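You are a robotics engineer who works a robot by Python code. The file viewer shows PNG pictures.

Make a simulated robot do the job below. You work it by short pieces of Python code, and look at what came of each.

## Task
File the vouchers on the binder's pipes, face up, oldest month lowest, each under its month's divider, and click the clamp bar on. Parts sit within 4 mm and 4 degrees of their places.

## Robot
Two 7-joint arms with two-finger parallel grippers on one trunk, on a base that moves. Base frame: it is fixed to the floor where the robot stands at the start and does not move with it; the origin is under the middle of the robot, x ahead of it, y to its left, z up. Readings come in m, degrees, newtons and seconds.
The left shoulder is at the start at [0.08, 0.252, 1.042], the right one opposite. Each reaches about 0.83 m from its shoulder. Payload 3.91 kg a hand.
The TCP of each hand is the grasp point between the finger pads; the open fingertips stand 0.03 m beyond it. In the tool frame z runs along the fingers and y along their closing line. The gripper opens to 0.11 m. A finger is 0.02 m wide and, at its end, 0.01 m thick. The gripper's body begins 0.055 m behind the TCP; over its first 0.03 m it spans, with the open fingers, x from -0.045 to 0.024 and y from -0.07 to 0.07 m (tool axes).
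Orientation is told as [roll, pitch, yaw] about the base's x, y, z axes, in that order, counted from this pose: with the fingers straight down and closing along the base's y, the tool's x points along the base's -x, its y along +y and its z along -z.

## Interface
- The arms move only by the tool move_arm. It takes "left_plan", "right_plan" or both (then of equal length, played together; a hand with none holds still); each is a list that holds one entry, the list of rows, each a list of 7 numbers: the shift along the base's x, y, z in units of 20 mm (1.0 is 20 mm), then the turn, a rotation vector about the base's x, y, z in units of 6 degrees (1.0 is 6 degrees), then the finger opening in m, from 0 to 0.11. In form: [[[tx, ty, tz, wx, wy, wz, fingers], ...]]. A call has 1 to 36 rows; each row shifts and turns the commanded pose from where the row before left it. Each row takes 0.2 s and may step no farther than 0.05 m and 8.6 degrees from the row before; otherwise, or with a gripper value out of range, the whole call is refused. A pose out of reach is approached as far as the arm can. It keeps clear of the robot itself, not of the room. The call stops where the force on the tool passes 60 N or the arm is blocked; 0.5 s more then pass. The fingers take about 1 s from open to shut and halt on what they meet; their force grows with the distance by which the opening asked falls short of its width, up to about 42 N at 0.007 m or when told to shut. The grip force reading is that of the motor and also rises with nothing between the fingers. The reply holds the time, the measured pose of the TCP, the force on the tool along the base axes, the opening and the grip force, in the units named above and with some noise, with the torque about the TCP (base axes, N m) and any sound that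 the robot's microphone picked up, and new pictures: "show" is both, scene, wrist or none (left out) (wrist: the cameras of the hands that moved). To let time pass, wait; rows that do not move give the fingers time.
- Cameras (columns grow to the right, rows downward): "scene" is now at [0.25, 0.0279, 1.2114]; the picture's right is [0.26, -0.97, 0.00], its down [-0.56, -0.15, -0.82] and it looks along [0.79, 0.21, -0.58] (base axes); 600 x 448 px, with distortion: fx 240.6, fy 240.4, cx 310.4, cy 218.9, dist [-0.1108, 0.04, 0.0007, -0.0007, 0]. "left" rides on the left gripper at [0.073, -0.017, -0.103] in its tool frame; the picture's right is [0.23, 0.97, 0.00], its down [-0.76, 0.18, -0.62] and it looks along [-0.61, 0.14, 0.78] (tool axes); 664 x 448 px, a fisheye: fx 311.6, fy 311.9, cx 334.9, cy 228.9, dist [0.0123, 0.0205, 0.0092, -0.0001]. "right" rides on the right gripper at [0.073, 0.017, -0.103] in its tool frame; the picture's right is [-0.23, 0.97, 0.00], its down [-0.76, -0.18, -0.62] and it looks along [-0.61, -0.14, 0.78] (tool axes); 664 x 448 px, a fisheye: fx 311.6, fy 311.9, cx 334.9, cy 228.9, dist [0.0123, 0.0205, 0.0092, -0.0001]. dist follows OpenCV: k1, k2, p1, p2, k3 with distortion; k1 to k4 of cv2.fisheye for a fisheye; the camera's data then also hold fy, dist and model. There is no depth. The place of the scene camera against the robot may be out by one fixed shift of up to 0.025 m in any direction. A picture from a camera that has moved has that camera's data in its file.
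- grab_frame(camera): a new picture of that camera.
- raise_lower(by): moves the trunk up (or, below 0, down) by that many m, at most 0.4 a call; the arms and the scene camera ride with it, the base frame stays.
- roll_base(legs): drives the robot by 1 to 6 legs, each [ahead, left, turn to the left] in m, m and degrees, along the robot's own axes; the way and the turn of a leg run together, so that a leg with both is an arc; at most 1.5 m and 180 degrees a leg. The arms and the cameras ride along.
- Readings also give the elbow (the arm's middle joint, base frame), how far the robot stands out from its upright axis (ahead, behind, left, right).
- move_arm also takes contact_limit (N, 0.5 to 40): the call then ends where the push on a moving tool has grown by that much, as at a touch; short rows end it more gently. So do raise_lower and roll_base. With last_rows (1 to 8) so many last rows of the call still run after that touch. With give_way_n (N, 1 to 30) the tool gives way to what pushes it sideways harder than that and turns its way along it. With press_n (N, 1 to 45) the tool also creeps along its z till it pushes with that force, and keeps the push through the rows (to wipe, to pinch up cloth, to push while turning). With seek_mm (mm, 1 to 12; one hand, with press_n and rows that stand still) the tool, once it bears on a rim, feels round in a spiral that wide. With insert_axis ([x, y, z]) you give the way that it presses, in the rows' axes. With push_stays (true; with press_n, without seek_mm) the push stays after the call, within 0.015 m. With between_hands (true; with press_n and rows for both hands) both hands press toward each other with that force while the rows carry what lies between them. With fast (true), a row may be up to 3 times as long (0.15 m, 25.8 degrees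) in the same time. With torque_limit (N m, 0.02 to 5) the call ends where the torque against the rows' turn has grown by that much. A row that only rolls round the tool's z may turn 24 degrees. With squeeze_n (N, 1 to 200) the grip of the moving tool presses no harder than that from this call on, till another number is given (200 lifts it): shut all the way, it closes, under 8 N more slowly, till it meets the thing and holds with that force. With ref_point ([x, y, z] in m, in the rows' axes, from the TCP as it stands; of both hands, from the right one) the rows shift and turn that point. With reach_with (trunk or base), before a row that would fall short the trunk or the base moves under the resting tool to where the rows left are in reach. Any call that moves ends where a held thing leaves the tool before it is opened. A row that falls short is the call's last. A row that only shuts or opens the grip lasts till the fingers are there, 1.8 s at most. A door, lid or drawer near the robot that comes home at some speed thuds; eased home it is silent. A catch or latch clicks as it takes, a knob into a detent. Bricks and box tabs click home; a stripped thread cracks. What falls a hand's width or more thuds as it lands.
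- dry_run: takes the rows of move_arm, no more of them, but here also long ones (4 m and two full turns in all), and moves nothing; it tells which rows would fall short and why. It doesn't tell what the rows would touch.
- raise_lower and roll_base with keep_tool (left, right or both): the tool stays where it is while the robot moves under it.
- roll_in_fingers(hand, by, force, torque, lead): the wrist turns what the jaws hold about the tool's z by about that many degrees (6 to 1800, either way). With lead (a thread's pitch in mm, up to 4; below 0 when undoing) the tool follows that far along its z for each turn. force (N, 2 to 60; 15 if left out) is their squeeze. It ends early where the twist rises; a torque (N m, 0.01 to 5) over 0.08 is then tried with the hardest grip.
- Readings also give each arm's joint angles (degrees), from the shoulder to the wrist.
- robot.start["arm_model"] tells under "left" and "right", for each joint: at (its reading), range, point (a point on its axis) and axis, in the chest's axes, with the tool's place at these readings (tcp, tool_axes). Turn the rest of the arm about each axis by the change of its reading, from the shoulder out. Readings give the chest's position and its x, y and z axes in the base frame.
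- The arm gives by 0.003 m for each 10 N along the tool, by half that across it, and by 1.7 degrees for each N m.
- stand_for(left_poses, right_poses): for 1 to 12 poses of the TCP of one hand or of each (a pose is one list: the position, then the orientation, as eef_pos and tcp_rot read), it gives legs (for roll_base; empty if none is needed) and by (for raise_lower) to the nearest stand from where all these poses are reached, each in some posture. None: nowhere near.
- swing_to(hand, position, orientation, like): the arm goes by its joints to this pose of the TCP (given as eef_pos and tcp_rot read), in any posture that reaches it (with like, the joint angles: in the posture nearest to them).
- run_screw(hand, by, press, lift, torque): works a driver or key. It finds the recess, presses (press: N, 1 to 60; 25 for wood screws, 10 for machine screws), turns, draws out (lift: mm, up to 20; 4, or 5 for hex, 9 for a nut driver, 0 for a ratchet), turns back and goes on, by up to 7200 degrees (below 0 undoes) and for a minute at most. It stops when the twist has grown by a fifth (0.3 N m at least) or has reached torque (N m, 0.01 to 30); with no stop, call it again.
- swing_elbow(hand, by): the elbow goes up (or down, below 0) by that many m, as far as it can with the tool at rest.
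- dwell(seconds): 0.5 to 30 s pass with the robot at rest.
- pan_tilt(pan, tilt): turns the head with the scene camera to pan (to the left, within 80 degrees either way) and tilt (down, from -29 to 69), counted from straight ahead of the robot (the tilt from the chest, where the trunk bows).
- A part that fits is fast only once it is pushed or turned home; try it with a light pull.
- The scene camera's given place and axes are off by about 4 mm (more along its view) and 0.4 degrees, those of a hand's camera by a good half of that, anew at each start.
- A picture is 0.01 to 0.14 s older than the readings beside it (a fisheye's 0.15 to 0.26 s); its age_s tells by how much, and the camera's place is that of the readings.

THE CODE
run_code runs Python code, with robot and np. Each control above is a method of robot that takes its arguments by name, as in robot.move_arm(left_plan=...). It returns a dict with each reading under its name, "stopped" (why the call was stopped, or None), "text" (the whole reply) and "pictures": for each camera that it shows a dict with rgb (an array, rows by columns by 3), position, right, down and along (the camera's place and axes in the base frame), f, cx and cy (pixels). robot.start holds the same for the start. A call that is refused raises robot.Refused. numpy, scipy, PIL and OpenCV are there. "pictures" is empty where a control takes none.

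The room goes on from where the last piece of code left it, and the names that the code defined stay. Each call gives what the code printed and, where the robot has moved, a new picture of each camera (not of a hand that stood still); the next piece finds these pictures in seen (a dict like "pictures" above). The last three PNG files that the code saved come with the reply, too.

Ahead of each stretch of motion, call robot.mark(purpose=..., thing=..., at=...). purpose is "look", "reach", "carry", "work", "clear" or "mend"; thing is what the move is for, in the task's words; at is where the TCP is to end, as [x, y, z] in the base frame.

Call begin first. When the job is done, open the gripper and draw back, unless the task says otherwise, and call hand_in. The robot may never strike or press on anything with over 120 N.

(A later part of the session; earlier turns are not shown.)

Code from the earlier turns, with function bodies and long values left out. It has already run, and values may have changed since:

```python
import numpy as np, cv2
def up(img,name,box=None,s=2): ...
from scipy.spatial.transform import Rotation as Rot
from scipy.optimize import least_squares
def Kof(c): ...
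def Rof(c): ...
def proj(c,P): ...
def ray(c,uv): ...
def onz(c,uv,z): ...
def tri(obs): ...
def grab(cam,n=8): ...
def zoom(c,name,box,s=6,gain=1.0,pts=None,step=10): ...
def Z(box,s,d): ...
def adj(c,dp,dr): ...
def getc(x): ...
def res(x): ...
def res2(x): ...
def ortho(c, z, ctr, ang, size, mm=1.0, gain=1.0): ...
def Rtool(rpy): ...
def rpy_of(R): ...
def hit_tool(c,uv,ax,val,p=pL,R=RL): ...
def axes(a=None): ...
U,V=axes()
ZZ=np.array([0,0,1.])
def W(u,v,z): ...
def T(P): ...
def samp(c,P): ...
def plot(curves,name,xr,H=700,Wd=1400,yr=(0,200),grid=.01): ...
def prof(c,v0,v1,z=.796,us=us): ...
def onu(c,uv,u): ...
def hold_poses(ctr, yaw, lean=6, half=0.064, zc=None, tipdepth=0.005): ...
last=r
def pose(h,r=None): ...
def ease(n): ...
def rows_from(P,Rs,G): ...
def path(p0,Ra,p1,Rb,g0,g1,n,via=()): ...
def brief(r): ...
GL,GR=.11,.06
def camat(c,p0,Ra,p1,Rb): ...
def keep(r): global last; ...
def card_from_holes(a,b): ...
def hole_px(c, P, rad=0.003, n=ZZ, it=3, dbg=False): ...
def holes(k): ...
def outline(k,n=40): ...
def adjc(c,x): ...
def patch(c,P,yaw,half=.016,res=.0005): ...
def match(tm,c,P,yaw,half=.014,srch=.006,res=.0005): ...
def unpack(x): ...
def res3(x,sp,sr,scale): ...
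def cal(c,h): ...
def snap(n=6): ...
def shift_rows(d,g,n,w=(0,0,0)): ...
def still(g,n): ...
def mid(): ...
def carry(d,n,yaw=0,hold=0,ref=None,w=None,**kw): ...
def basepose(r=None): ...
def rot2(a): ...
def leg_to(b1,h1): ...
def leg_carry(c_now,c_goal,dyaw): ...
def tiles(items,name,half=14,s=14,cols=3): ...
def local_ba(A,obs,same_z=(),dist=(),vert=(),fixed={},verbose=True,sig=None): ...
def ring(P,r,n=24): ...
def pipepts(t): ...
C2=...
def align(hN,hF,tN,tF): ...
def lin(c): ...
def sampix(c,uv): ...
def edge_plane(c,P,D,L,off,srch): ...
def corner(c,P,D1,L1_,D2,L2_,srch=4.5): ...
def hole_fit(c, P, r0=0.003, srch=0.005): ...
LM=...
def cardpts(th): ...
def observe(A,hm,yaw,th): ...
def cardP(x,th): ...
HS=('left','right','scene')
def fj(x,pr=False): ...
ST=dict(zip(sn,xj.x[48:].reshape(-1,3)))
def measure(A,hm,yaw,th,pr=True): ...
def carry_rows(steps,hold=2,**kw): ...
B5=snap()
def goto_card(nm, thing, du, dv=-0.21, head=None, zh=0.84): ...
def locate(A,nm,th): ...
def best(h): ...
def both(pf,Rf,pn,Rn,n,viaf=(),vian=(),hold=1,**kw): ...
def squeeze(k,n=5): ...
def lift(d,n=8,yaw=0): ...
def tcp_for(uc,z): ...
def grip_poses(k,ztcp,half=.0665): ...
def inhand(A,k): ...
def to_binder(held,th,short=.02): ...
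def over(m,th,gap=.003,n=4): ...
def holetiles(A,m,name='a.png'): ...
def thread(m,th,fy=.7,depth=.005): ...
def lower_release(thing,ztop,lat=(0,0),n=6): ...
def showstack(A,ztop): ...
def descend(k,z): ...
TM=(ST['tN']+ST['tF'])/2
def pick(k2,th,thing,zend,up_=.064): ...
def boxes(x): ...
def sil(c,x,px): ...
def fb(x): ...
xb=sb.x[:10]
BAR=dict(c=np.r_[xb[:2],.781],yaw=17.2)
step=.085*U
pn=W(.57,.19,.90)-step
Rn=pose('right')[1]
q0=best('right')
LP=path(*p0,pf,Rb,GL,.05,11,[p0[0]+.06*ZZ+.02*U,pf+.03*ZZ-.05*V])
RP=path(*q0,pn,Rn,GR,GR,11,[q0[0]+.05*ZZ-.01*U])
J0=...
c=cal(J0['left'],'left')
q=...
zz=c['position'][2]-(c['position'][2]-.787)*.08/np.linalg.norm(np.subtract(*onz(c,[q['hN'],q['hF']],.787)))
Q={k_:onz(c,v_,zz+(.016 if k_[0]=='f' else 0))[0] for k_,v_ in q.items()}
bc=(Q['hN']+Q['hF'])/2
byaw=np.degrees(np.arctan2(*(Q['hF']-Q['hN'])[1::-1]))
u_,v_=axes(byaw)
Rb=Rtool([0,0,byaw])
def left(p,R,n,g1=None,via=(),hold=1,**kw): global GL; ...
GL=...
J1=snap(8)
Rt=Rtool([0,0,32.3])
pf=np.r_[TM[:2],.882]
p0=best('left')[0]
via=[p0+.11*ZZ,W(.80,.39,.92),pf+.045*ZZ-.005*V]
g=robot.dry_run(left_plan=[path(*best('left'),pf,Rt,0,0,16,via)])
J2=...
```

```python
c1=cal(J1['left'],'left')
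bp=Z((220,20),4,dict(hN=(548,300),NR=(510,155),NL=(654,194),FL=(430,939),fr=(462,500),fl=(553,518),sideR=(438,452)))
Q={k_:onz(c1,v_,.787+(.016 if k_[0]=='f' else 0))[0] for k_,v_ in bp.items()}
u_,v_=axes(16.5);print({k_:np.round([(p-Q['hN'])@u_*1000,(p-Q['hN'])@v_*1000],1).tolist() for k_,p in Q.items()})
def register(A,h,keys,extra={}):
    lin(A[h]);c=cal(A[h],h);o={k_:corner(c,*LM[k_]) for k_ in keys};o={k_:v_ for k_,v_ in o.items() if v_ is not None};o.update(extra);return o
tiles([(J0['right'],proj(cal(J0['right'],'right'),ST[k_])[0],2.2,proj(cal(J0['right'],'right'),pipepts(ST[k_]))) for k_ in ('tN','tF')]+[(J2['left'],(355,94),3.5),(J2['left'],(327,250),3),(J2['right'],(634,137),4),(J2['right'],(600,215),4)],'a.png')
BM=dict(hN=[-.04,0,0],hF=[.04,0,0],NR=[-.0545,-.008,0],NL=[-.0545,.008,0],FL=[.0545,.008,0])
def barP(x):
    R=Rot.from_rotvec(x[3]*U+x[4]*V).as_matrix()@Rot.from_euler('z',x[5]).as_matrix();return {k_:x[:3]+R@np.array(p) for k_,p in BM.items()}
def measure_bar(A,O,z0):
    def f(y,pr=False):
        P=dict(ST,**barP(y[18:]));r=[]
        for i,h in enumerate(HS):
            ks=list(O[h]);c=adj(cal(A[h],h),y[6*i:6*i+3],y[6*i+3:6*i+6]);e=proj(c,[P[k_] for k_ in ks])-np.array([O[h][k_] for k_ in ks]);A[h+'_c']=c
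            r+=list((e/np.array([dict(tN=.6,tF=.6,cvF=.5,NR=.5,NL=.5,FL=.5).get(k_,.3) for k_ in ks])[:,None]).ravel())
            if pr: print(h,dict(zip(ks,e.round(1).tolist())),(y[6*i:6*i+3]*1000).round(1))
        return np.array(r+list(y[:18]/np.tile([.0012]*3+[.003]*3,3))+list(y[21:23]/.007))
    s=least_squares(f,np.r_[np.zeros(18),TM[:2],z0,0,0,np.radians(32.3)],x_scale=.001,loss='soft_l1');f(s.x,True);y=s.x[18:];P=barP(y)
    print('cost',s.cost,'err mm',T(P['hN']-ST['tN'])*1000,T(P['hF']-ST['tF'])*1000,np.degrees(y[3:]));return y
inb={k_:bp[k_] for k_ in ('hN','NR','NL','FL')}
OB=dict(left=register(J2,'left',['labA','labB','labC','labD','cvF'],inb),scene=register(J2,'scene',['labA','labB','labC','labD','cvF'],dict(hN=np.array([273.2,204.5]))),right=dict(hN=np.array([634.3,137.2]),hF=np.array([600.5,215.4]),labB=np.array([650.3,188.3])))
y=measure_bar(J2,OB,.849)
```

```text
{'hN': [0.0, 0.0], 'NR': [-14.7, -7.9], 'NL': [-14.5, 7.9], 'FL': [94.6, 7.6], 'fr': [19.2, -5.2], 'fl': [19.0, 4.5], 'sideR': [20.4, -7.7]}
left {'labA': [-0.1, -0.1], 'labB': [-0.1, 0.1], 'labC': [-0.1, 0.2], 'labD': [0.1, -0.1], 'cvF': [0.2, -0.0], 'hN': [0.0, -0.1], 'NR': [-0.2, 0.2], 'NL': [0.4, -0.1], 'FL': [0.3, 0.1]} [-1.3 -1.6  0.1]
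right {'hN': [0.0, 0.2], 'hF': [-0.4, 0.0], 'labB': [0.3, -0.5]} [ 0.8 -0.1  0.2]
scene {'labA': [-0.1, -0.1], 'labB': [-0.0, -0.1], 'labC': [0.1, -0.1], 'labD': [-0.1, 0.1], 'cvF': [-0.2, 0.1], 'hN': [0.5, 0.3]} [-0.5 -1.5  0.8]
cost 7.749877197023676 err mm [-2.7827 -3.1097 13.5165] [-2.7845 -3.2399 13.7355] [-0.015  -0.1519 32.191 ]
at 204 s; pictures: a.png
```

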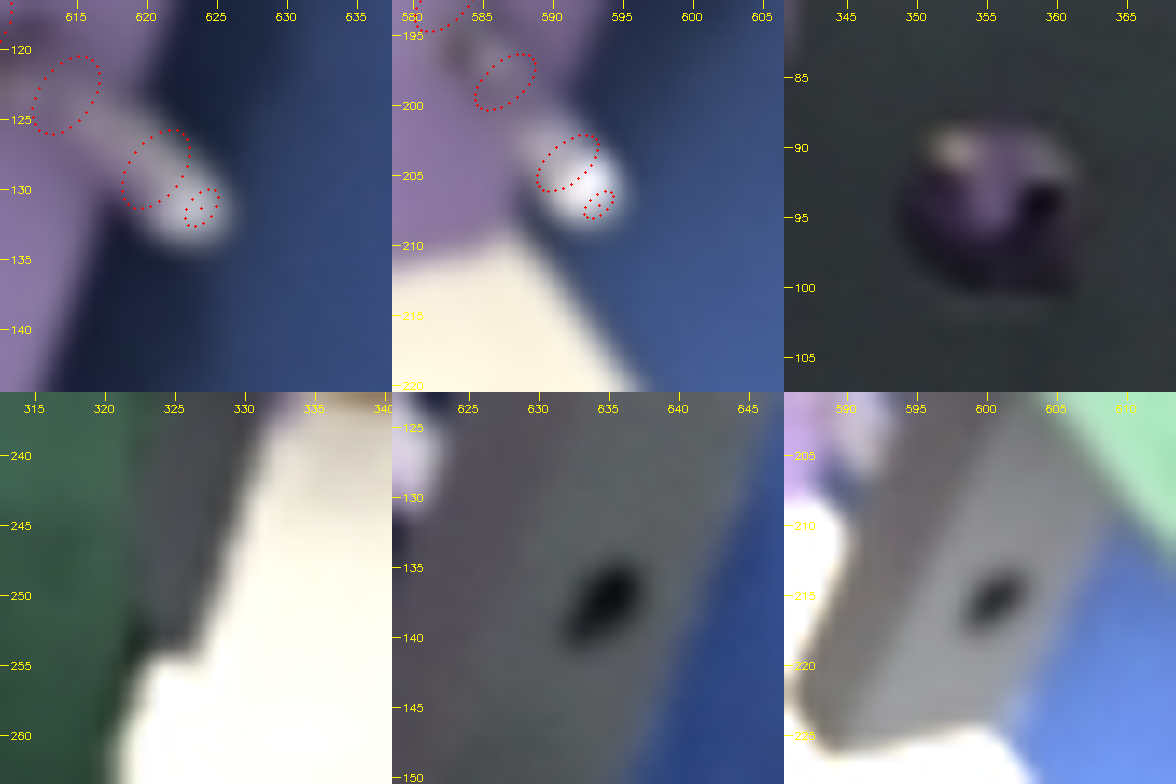

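```python
rt=dict(tN=np.array([623.2,131.6]),tF=np.array([592.5,206.]),labB=np.array([650.3,188.3]))
OB['right'].update(rt);y=measure_bar(J2,OB,.848)
d=np.r_[TM[:2]-y[:2],-.004]
keep(robot.move_arm(left_plan=[shift_rows(d,0.,3,(0,0,32.28-np.degrees(y[5])))+still(0.,2)]));brief(last)
J3=snap(10)
def obs_bar(A,y,d,ref):
    P=barP(y);o=dict(left=register(A,'left',['labA','labB','labC','labD','cvF'],inb),scene=register(A,'scene',['labA','labB','labC','labD','cvF']),right=dict(rt))
    cr=dict(ref['right_c'],rgb=A['right']['rgb']);cr.pop('lin',None)
    for k_ in ('hN','hF'):
        q,rr,sd=hole_fit(cr,P[k_]+d,r0=.0028,srch=.002);print(k_,q,rr,sd)
        if sd<.0006: o['right'][k_]=q
    return o
y=measure_bar(J3,obs_bar(J3,y,d,J2),.844)
tiles([(J3['left'],(355,94),3.5,proj(J3['left_c'],ring(ST['tN'],.0014))),(J3['right'],(630,135),3.5),(J3['right'],(597,212),3.5)],'a.png')
```

```text
left {'labA': [-0.2, -0.1], 'labB': [-0.2, 0.1], 'labC': [-0.1, 0.2], 'labD': [0.1, -0.2], 'cvF': [0.2, -0.1], 'hN': [0.1, -0.1], 'NR': [-0.2, 0.1], 'NL': [0.5, -0.1], 'FL': [0.4, 0.2]} [-1.4 -1.6  0.1]
right {'hN': [-0.0, 0.3], 'hF': [-0.5, 0.1], 'labB': [0.0, -0.5], 'tN': [0.8, -1.0], 'tF': [1.0, 0.4]} [0.5 0.1 0.4]
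scene {'labA': [-0.1, -0.1], 'labB': [-0.0, -0.1], 'labC': [0.1, -0.1], 'labD': [-0.1, 0.1], 'cvF': [-0.2, 0.1], 'hN': [0.5, 0.3]} [-0.5 -1.5  0.8]
cost 11.057649438073735 err mm [-2.926  -3.1263 13.8469] [-2.9276 -3.2562 13.9552] [-0.0213 -0.0726 32.1912]
t 205.1 stopped: None base [-0.0693, 0.5336, 2.5] chest [-0.0031, 0.5326, 1.0536]
  left uvz [0.642  0.4081 0.8776] rpy [-0.1, 0.0, 32.3] F [ 0.6  0.6 -0.4] M [0. 0. 0.] w 0.0109 q [120.3, 40.0, -81.5, 127.0, -88.1, 96.5, -63.2]
  right uvz [0.5733 0.1883 0.8997] rpy [-0.1, -7.9, 32.4] F [-0.9 -0.1 -0.1] M [-0.    0.01  0.02] w 0.0594 q [120.2, 30.9, -78.0, 118.0, -94.3, 96.1, -123.8]
   ["left joints allow a turn about the tool's z of: [110.0, -230.0]"]
hN [634.2051 138.1048] 0.0025799898226850316 0.00021756601203597563
hF [600.8597 214.481 ] 0.0025748192154580306 0.0003434088373813394
left {'labA': [-0.1, -0.0], 'labB': [-0.1, 0.2], 'labC': [-0.1, 0.2], 'labD': [0.1, -0.2], 'cvF': [0.1, -0.1], 'hN': [0.0, -0.1], 'NR': [-0.2, 0.1], 'NL': [0.5, -0.2], 'FL': [0.4, 0.1]} [-1.5 -1.2  1. ]
right {'tN': [0.9, -0.7], 'tF': [1.0, 0.6], 'labB': [0.0, -0.3], 'hN': [-0.0, 0.1], 'hF': [-0.5, 0.2]} [ 0.3 -0.4  0.4]
scene {'labA': [0.1, -0.0], 'labB': [0.1, -0.1], 'labC': [0.1, -0.1], 'labD': [-0.1, 0.2], 'cvF': [-0.3, 0.0]} [-0.1 -0.9  0.4]
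cost 8.486473263572785 err mm [-0.5358  0.514  11.1127] [-0.5374  0.3195 11.0854] [-0.0168  0.0246 32.145 ]
at 205 s; pictures: scene, left, a.png
```

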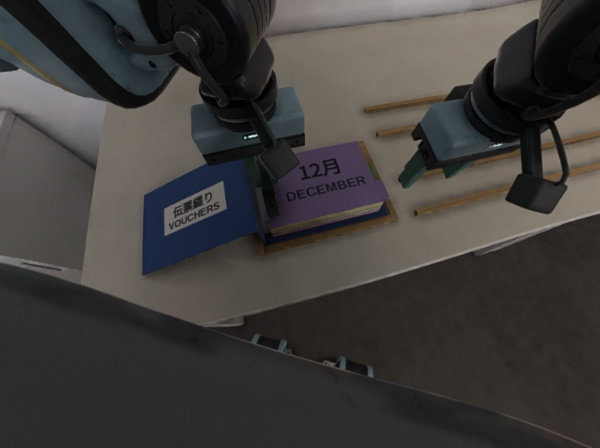

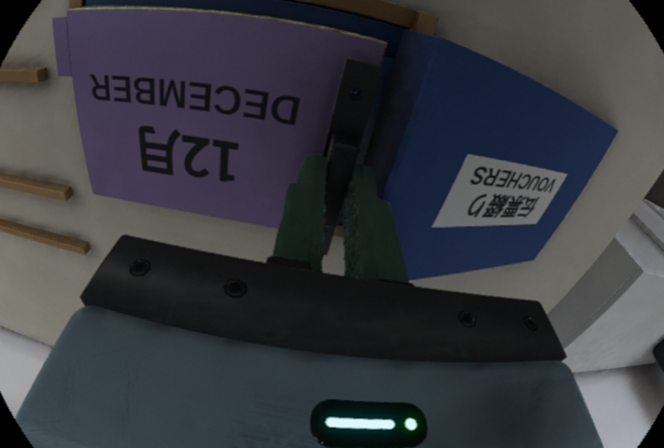

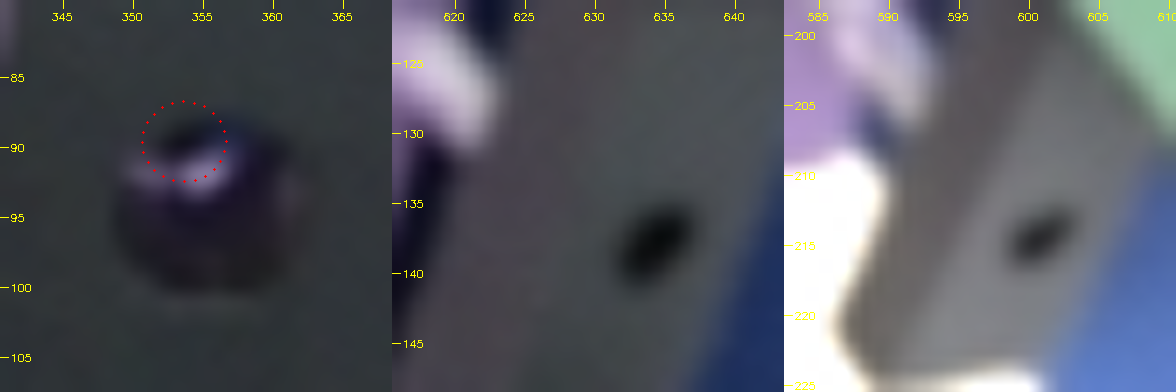

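```python
d=TM[:2]-y[:2]
rows=[[float(d[0]/.02),float(d[1]/.02),-.04,0,0,.02,0.]]+[[0,0,-.075,0,0,0,0.]]*6+[[0,0,-.11,0,0,0,0.]]*6+still(0.,2)
keep(robot.move_arm(left_plan=[rows],contact_limit=7));brief(last);print(last.get('left_mean force'))
J4=snap()
zoom(J4['left'],'a.png',(260,0,520,260),4,2.4,step=20)
zoom(J4['right'],'b.png',(554,70,664,250),6,2.4)
```

```text
t 208.2 stopped: stopped in row 13 (left hand): the force on the tool changed by as much as was asked; the commanded pose now lies on the row's line, as far along as the tool got base [-0.0693, 0.5336, 2.5] chest [-0.0033, 0.5326, 1.0536]
  left uvz [0.6438 0.4079 0.8605] rpy [0.0, 0.1, 32.8] F [-0.6 -0.1  0. ] M [-0.    0.05 -0.02] w 0.0109 q [118.2, 40.1, -82.7, 126.9, -90.9, 95.4, -63.2]
  right uvz [0.5731 0.1884 0.8997] rpy [-0.1, -7.9, 32.4] F [ 0.1 -0.1  0.6] M [ 0.01 -0.01  0.02] w 0.0594 q [120.2, 30.9, -78.0, 118.0, -94.3, 96.1, -123.8]
   ["left joints allow a turn about the tool's z of: [100.0, -230.0]", "stopped in row 13 (left hand): the force on the tool changed by as much as was asked; the commanded pose now lies on the row's line, as far along as the tool got"]
None
at 208 s; pictures: scene, left, a.png, b.png
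```

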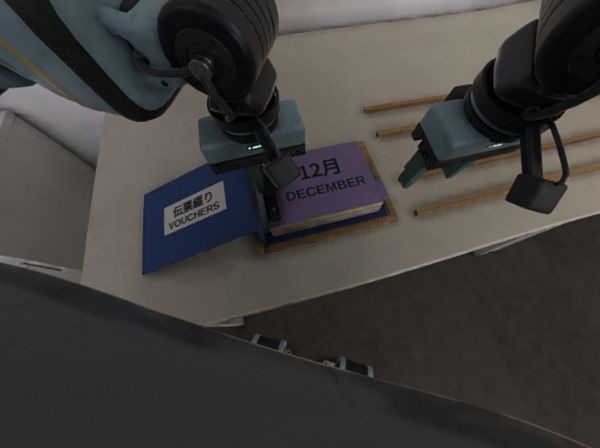

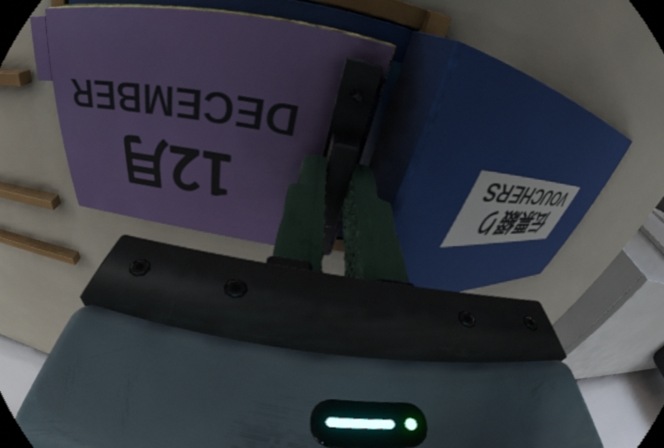

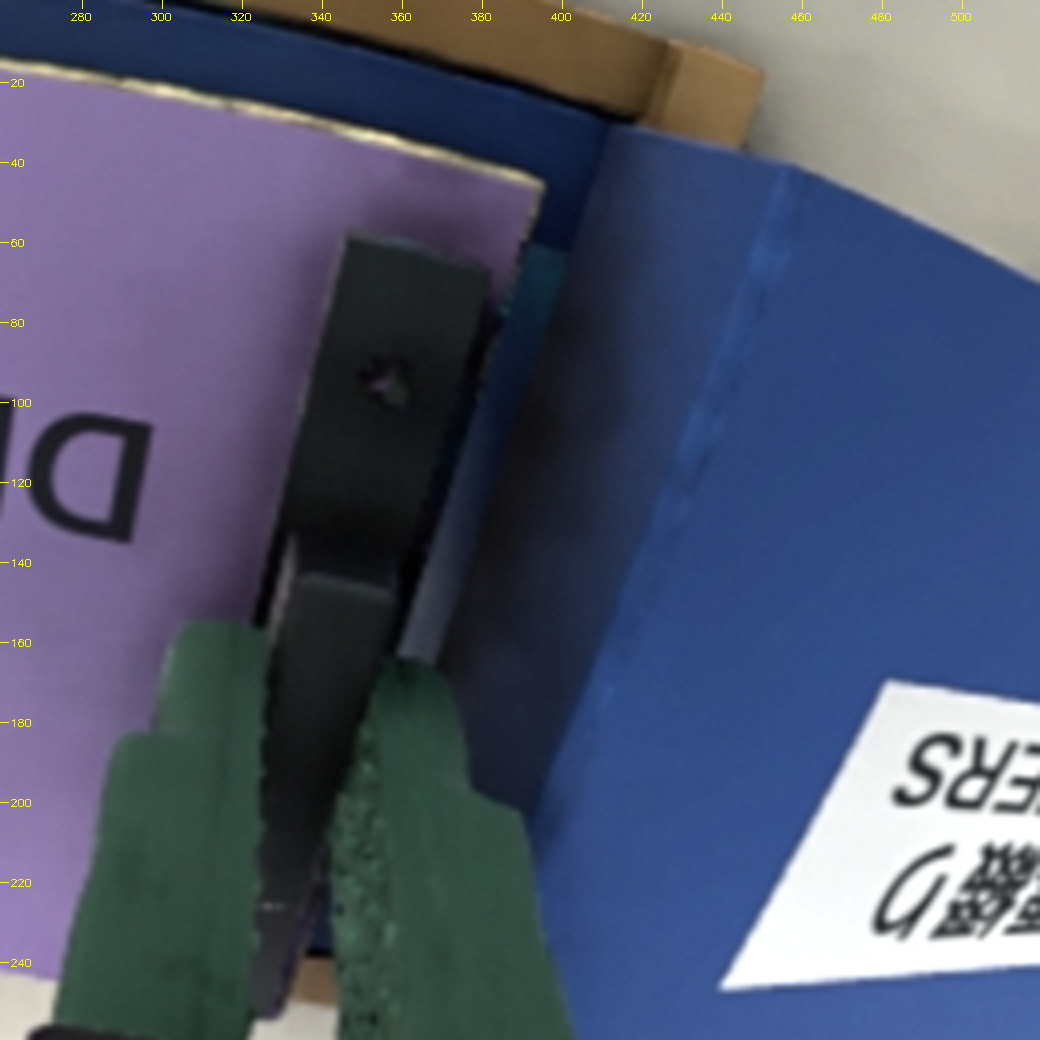

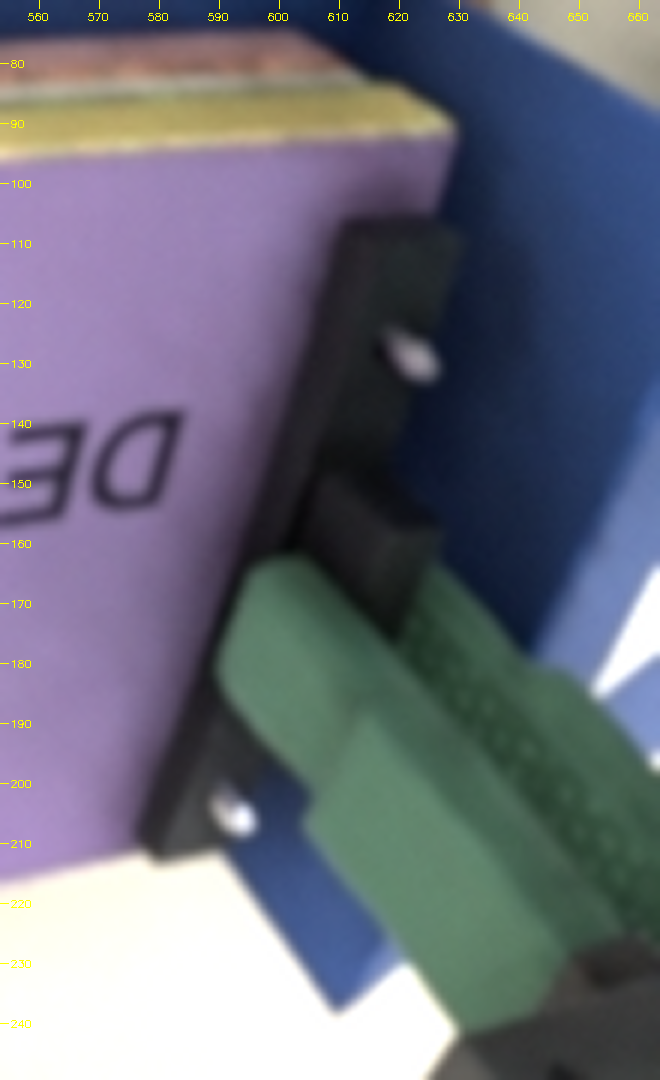

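```python
robot.mark(purpose="work",thing="clamp bar",at=[float(x) for x in np.r_[pose('left')[0][:2],.854]])
keep(robot.move_arm(left_plan=[still(0.,8)],press_n=22));brief(last);print(last['text'])
J5=snap()
zoom(J5['left'],'a.png',(260,0,520,260),4,2.4,step=20)
zoom(J5['right'],'b.png',(554,70,664,250),6,2.4)
```

```text
t 210.1 stopped: None base [-0.0693, 0.5336, 2.5] chest [-0.0058, 0.5336, 1.052]
  left uvz [0.6444 0.409  0.8578] rpy [-0.2, -0.1, 32.8] F [-0.8  3.4 24.8] M [ 0.17  0.21 -0.04] w 0.0109 q [117.8, 40.2, -82.7, 126.9, -91.3, 95.3, -63.3]
  right uvz [0.5729 0.1887 0.8998] rpy [-0.1, -8.0, 32.4] F [-0.2  0.  -1.2] M [ 0.04 -0.03 -0.02] w 0.0594 q [120.2, 30.9, -78.1, 118.0, -94.4, 96.1, -123.8]
   ["left joints allow a turn about the tool's z of: [100.0, -230.0]", 'heard: snap']
t: 210.1
left_eef_pos: [0.3273, 0.6895, 0.8578]
left_tcp_rot: [-0.2, -0.1, 32.8]
left_contact_force: [-2.5, 2.5, 24.8]
left_mean force: [-1.21, 0.12, 18.77]
left_ft_torque: [0.03, 0.27, -0.04]
left_grip_width: 0.0109
left_grip_force: 41.8
left_joint angles: [117.8, 40.2, -82.7, 126.9, -91.3, 95.3, -63.3]
left_elbow: [0.2648, 0.9901, 1.0181]
right_eef_pos: [0.3842, 0.465, 0.8998]
right_tcp_rot: [-0.1, -8.0, 32.4]
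right_contact_force: [-0.2, -0.1, -1.2]
right_mean force: [0.05, 0.22, 0.2]
right_ft_torque: [0.05, 0.0, -0.02]
right_grip_width: 0.0594
right_grip_force: 0.0
right_joint angles: [120.2, 30.9, -78.1, 118.0, -94.4, 96.1, -123.8]
right_elbow: [0.3305, 0.1532, 1.0323]
left joints allow a turn about the tool's z of: [100.0, -230.0]
trunk travel left (down, up): [-0.303, 0.211]
robot x, y, heading: [-0.0693, 0.5336, 2.5]
stands out: [0.49, 0.316, 0.51, 0.465]
chest position: [-0.0058, 0.5336, 1.052]
chest axes: [[0.8344, 0.0363, -0.55], [-0.0433, 0.9991, 0.0003], [0.5495, 0.0236, 0.8352]]
head pan, tilt: [15.1, 66.0]
heard: snap
at 210 s; pictures: scene, a.png, b.png
```

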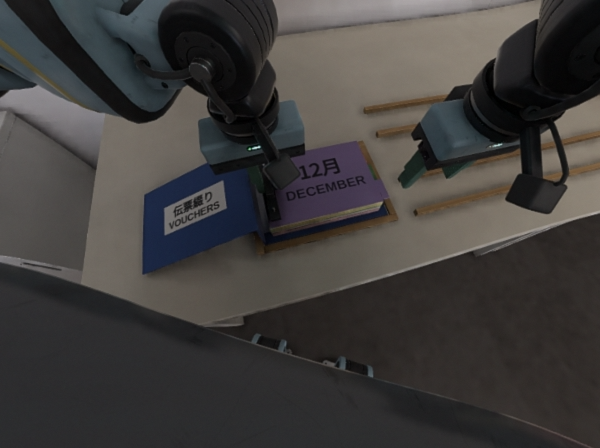

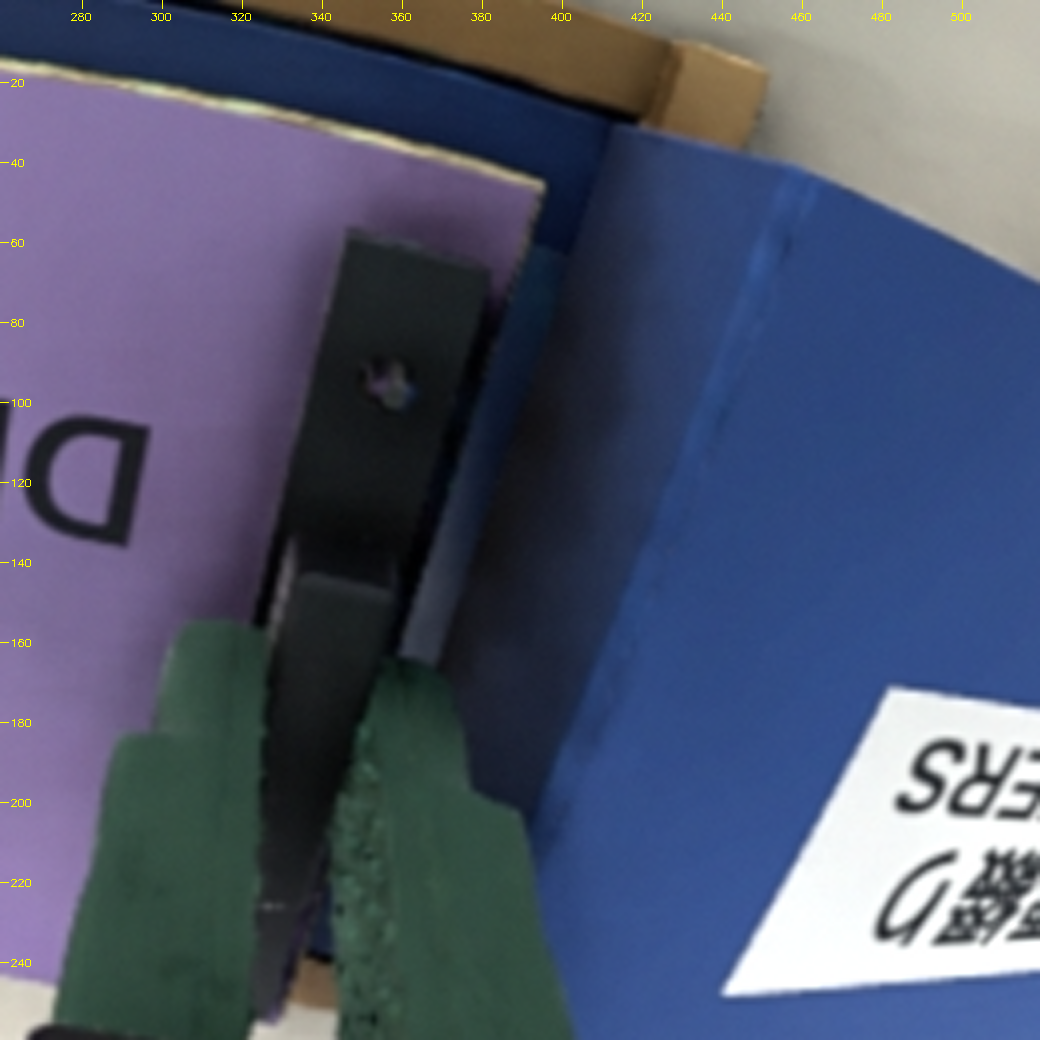

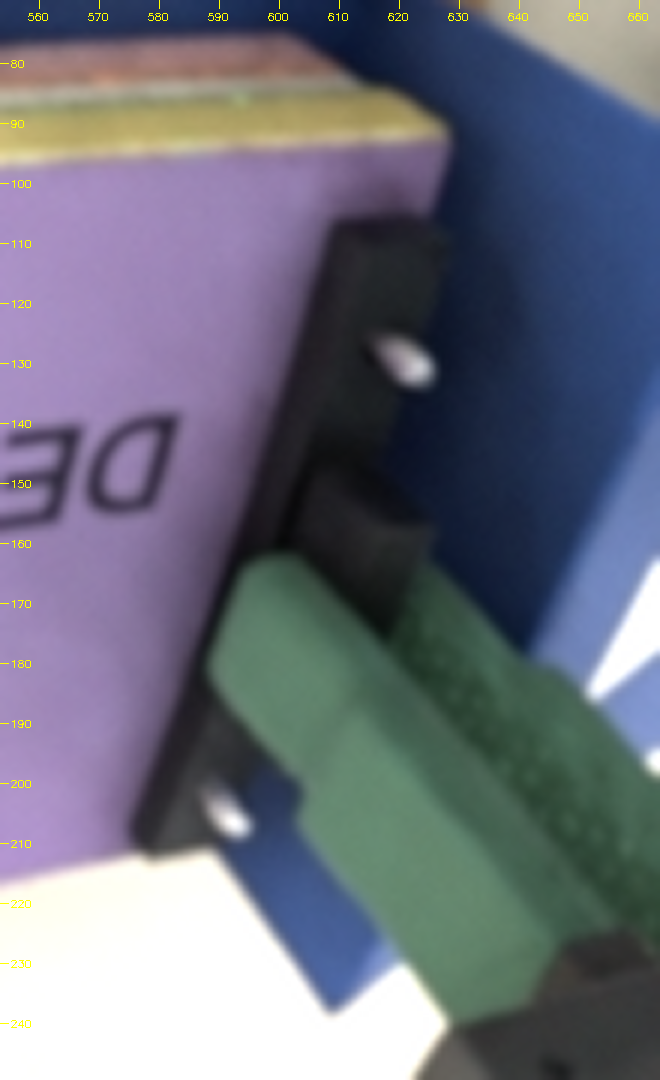

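```python
keep(robot.move_arm(left_plan=[shift_rows([0,0,.006],0.,3)+still(0.,3)]));brief(last);print(last.get('left_mean force'))
fz=last['left_mean force'][2]
if fz>-1.5:
    up_=float(np.clip((fz+3)*.0003,0,.004))
    keep(robot.move_arm(left_plan=[shift_rows([0,0,up_],0.,2)+still(0.,3)]));brief(last);print(up_,last.get('left_mean force'))
J6=snap(10)
zoom(J6['left'],'a.png',(260,0,520,260),4,2.4,step=20)
zoom(J6['right'],'b.png',(554,40,664,250),5,2.4)
zoom(J6['scene'],'c.png',(230,160,330,260),9,2.4)
```

```text
t 211.4 stopped: None base [-0.0693, 0.5336, 2.5] chest [-0.0054, 0.5339, 1.053]
  left uvz [0.6444 0.4089 0.8578] rpy [-0.1, 0.0, 32.8] F [-0.6  0.2  9.8] M [ 0.1   0.14 -0.01] w 0.0109 q [117.8, 40.1, -82.6, 127.0, -91.2, 95.5, -63.2]
  right uvz [0.5734 0.1887 0.8997] rpy [-0.1, -7.9, 32.4] F [0.3 0.5 0.1] M [ 0.04 -0.01  0.02] w 0.0594 q [120.2, 30.9, -78.0, 118.0, -94.3, 96.1, -123.8]
   ["left joints allow a turn about the tool's z of: [100.0, -230.0]"]
[-1.37, 0.67, 9.36]
t 212.5 stopped: None base [-0.0693, 0.5336, 2.5] chest [-0.0051, 0.5338, 1.053]
  left uvz [0.6425 0.4077 0.8581] rpy [-0.1, 0.0, 32.8] F [-1.3 -0.6  3.6] M [-0.05  0.05 -0.02] w 0.0109 q [117.9, 40.1, -82.5, 127.0, -91.0, 95.6, -63.1]
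  right uvz [0.5729 0.1898 0.9002] rpy [-0.1, -7.9, 32.4] F [-0.2 -0.6  0.1] M [ 0.    0.06 -0.01] w 0.0594 q [120.2, 30.9, -78.0, 118.0, -94.3, 96.1, -123.8]
   ["left joints allow a turn about the tool's z of: [100.0, -230.0]"]
0.0037079999999999995 [-0.68, -1.06, 2.85]
at 213 s; pictures: scene, a.png, b.png, c.png
```

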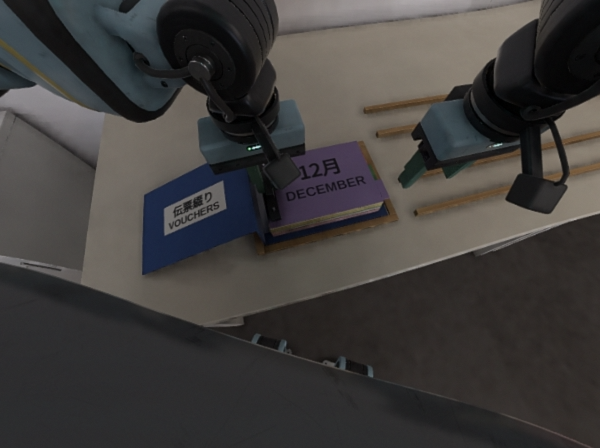

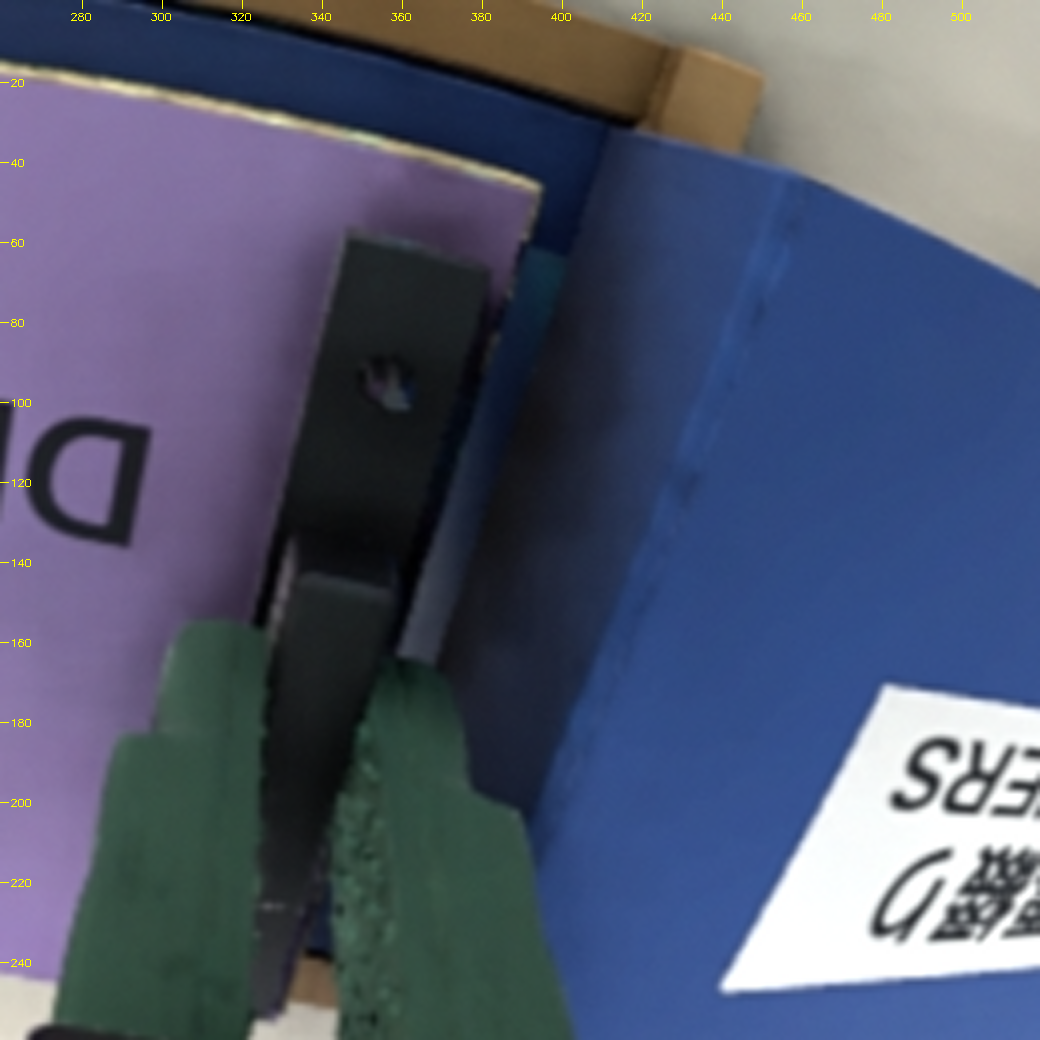

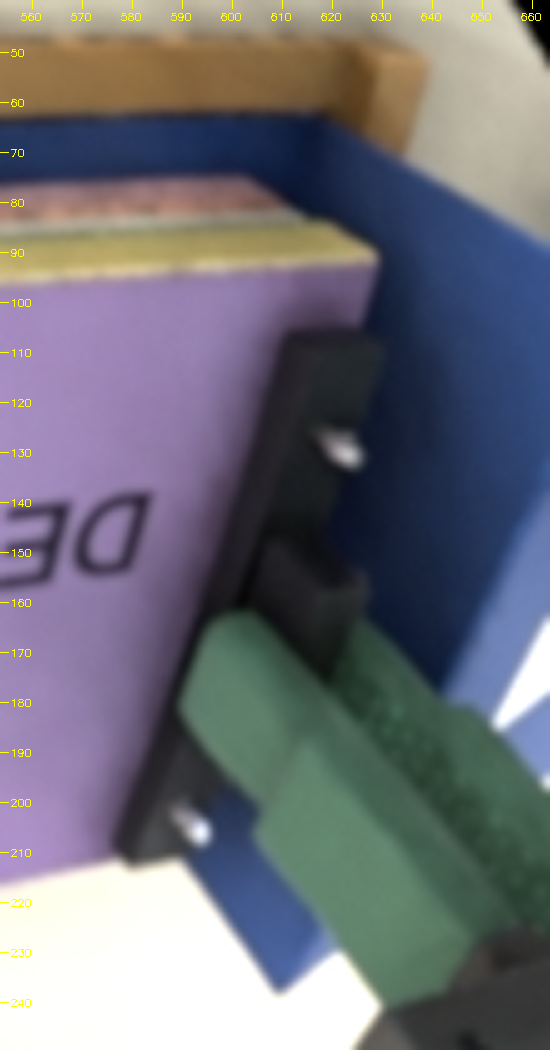

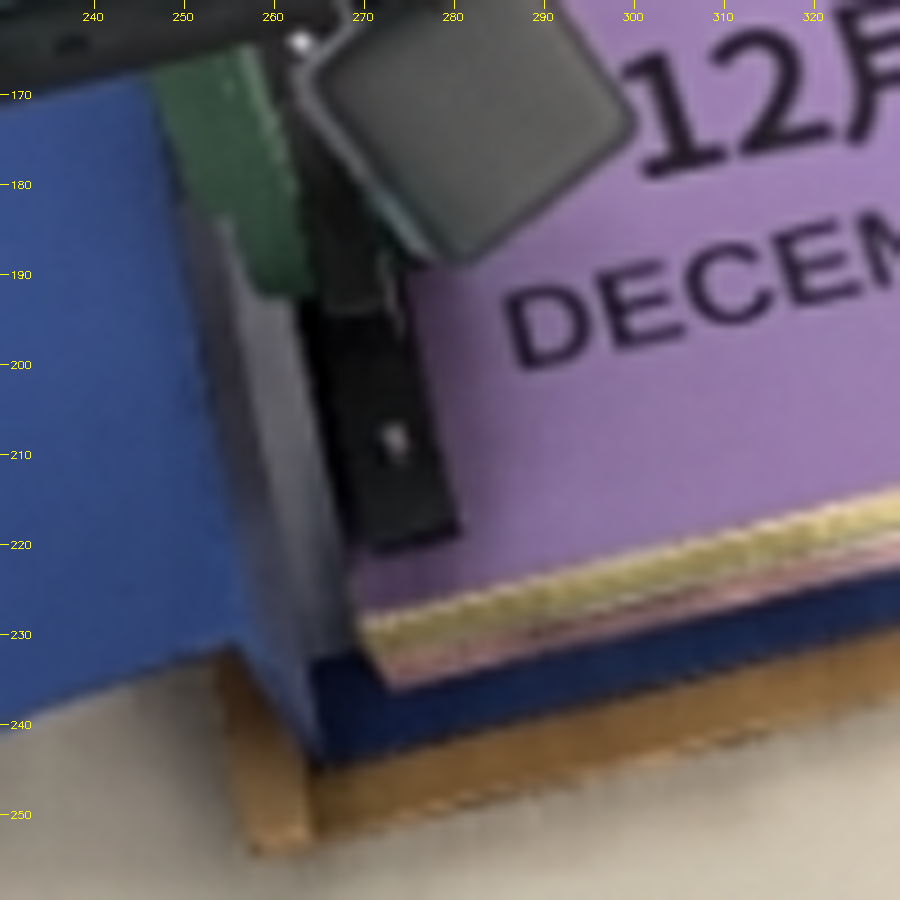

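```python
keep(robot.move_arm(left_plan=[shift_rows([0,0,.0035],0.,2)+still(0.,4)]));brief(last);print(last.get('left_mean force'))
J7=snap(10)
tiles([(A['right'],q,2.8) for q in [(618,125),(588,203)] for A in (J4,J6,J7)],'a.png',half=20,s=10)
for nm,(l_,r_,s_) in dict(purpleNL=[(394.5,47.3),(628.8,91.8),(269.3,228.8)],barNRtop=[(346.2,59.),(617.5,107.),(280.3,217.3)],tipN=[(359.3,98.8),(623,130.3),(273.3,207.7)]).items():
    P,e=tri([(cal(J6[h],h),np.array(q)) for h,q in zip(HS,(l_,r_,s_))]);print(nm,T(P),e)
```

```text
t 213.8 stopped: None base [-0.0694, 0.5336, 2.5] chest [-0.005, 0.534, 1.053]
  left uvz [0.643  0.4078 0.8581] rpy [-0.1, 0.0, 32.7] F [-2.5  0.  -2.3] M [-0.    0.04 -0.05] w 0.0109 q [117.9, 40.1, -82.4, 126.9, -90.9, 95.6, -63.2]
  right uvz [0.5731 0.1899 0.9002] rpy [-0.1, -7.9, 32.4] F [0.4 0.2 0.5] M [-0.03  0.02  0.02] w 0.0594 q [120.2, 30.9, -78.0, 118.0, -94.3, 96.1, -123.8]
   ["left joints allow a turn about the tool's z of: [100.0, -230.0]"]
[-1.85, -0.73, -3.17]
purpleNL [0.5772 0.4183 0.816 ] [array([1. , 0.7]), array([-0. , -0.1]), array([ 0.4, -0. ])]
barNRtop [0.5859 0.3986 0.8265] [array([ 2.9, -2. ]), array([-0.9,  2.2]), array([0.4, 0.3])]
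tipN [0.6013 0.4062 0.8328] [array([-1.2, -0.6]), array([0. , 0.3]), array([-0.4,  0.1])]
at 214 s; pictures: scene, a.png
```

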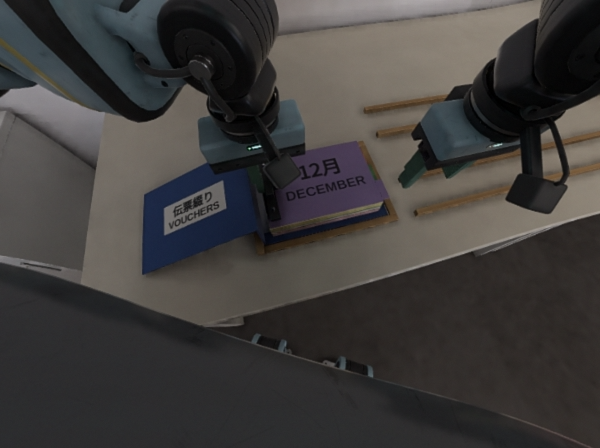

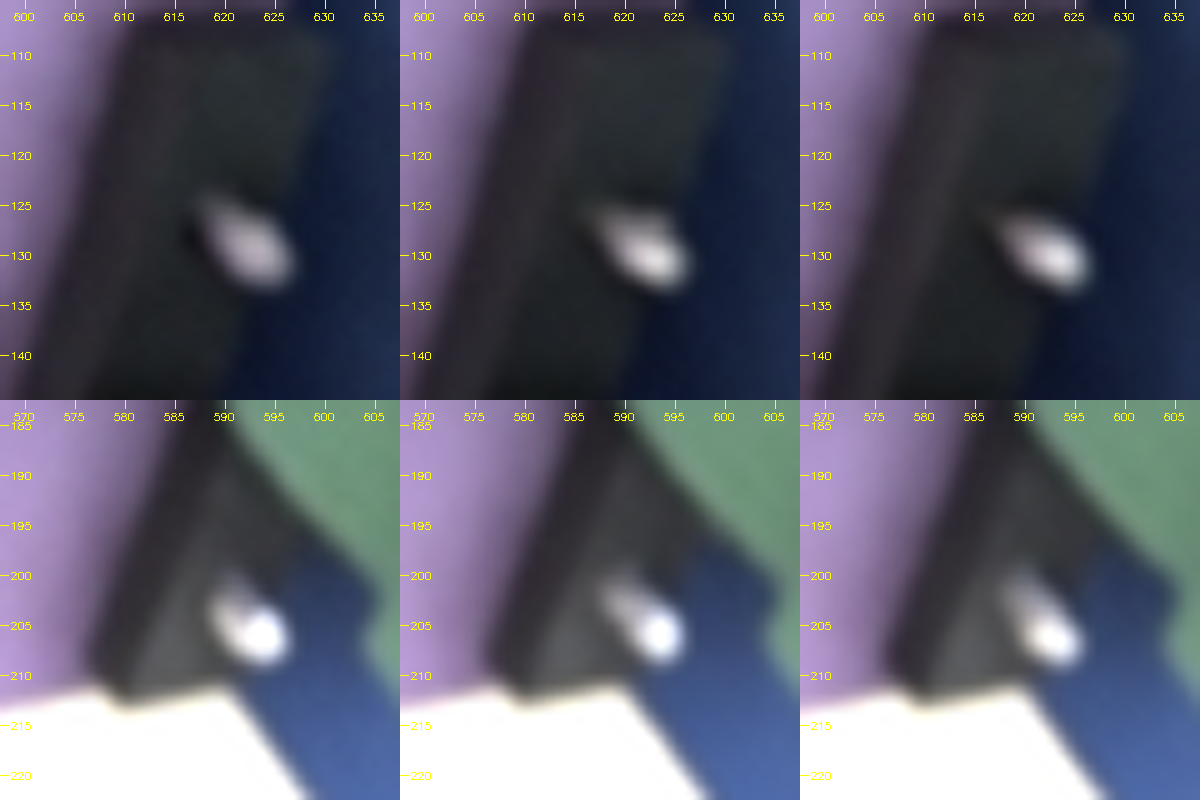

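```python
pf=W(.66,.50,.98);pn=W(.55,.15,.95)
robot.mark(purpose="clear",thing="clamp bar",at=[float(x) for x in pf])
keep(robot.move_arm(left_plan=[still(.018,2)]));brief(last)
if last['left_grip_width']>.015:
    p0=best('left');q0=best('right')
    LP=path(*p0,pf,p0[1],.018,.018,9,[p0[0]+.07*ZZ,p0[0]+.12*ZZ])
    for i,row in enumerate(LP): row[6]=float(.018+max(0,i-3)*.008)
    keep(robot.move_arm(left_plan=[LP],right_plan=[path(*q0,pn,q0[1],GR,GR,9)]));brief(last)
K=snap(10)
zoom(K['left'],'a.png',(60,0,500,280),3,2.0,step=20)
zoom(K['right'],'b.png',(360,40,664,260),4,2.2,step=20)
zoom(K['scene'],'c.png',(220,120,420,270),6,1.9)
```

```text
t 215.4 stopped: None base [-0.0693, 0.5336, 2.5] chest [-0.0049, 0.534, 1.053]
  left uvz [0.6445 0.4086 0.8597] rpy [-0.1, -0.1, 32.8] F [ 0.1 -0.4 -0.6] M [ 0.01 -0.02 -0.02] w 0.0177 q [118.0, 40.1, -82.3, 127.0, -90.9, 95.8, -63.1]
  right uvz [0.5731 0.1899 0.9   ] rpy [-0.1, -7.9, 32.4] F [ 0.2  0.1 -0.1] M [ 0.03 -0.02 -0.04] w 0.0594 q [120.2, 30.9, -78.0, 118.0, -94.3, 96.1, -123.8]
   ["left joints allow a turn about the tool's z of: [100.0, -230.0]", 'heard: pop']
t 217.6 stopped: None base [-0.0694, 0.5336, 2.5] chest [-0.0048, 0.5344, 1.0529]
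  left uvz [0.6627 0.501  0.9834] rpy [0.0, -0.3, 32.7] F [ 0.1  0.1 -0.6] M [-0.01 -0.03 -0.03] w 0.0582 q [133.1, 56.1, -73.0, 131.4, -69.3, 104.8, -71.0]
  right uvz [0.55   0.1505 0.9484] rpy [-0.1, -7.9, 32.4] F [-0.7 -0.   0.1] M [-0.02  0.02  0.04] w 0.0594 q [124.2, 37.8, -73.0, 119.5, -87.1, 100.0, -128.2]
   ["left joints allow a turn about the tool's z of: [100.0, -250.0]", "right joints allow a turn about the tool's z of: [300.0, -40.0]"]
at 218 s; pictures: scene, right, left, a.png, b.png, c.png
```

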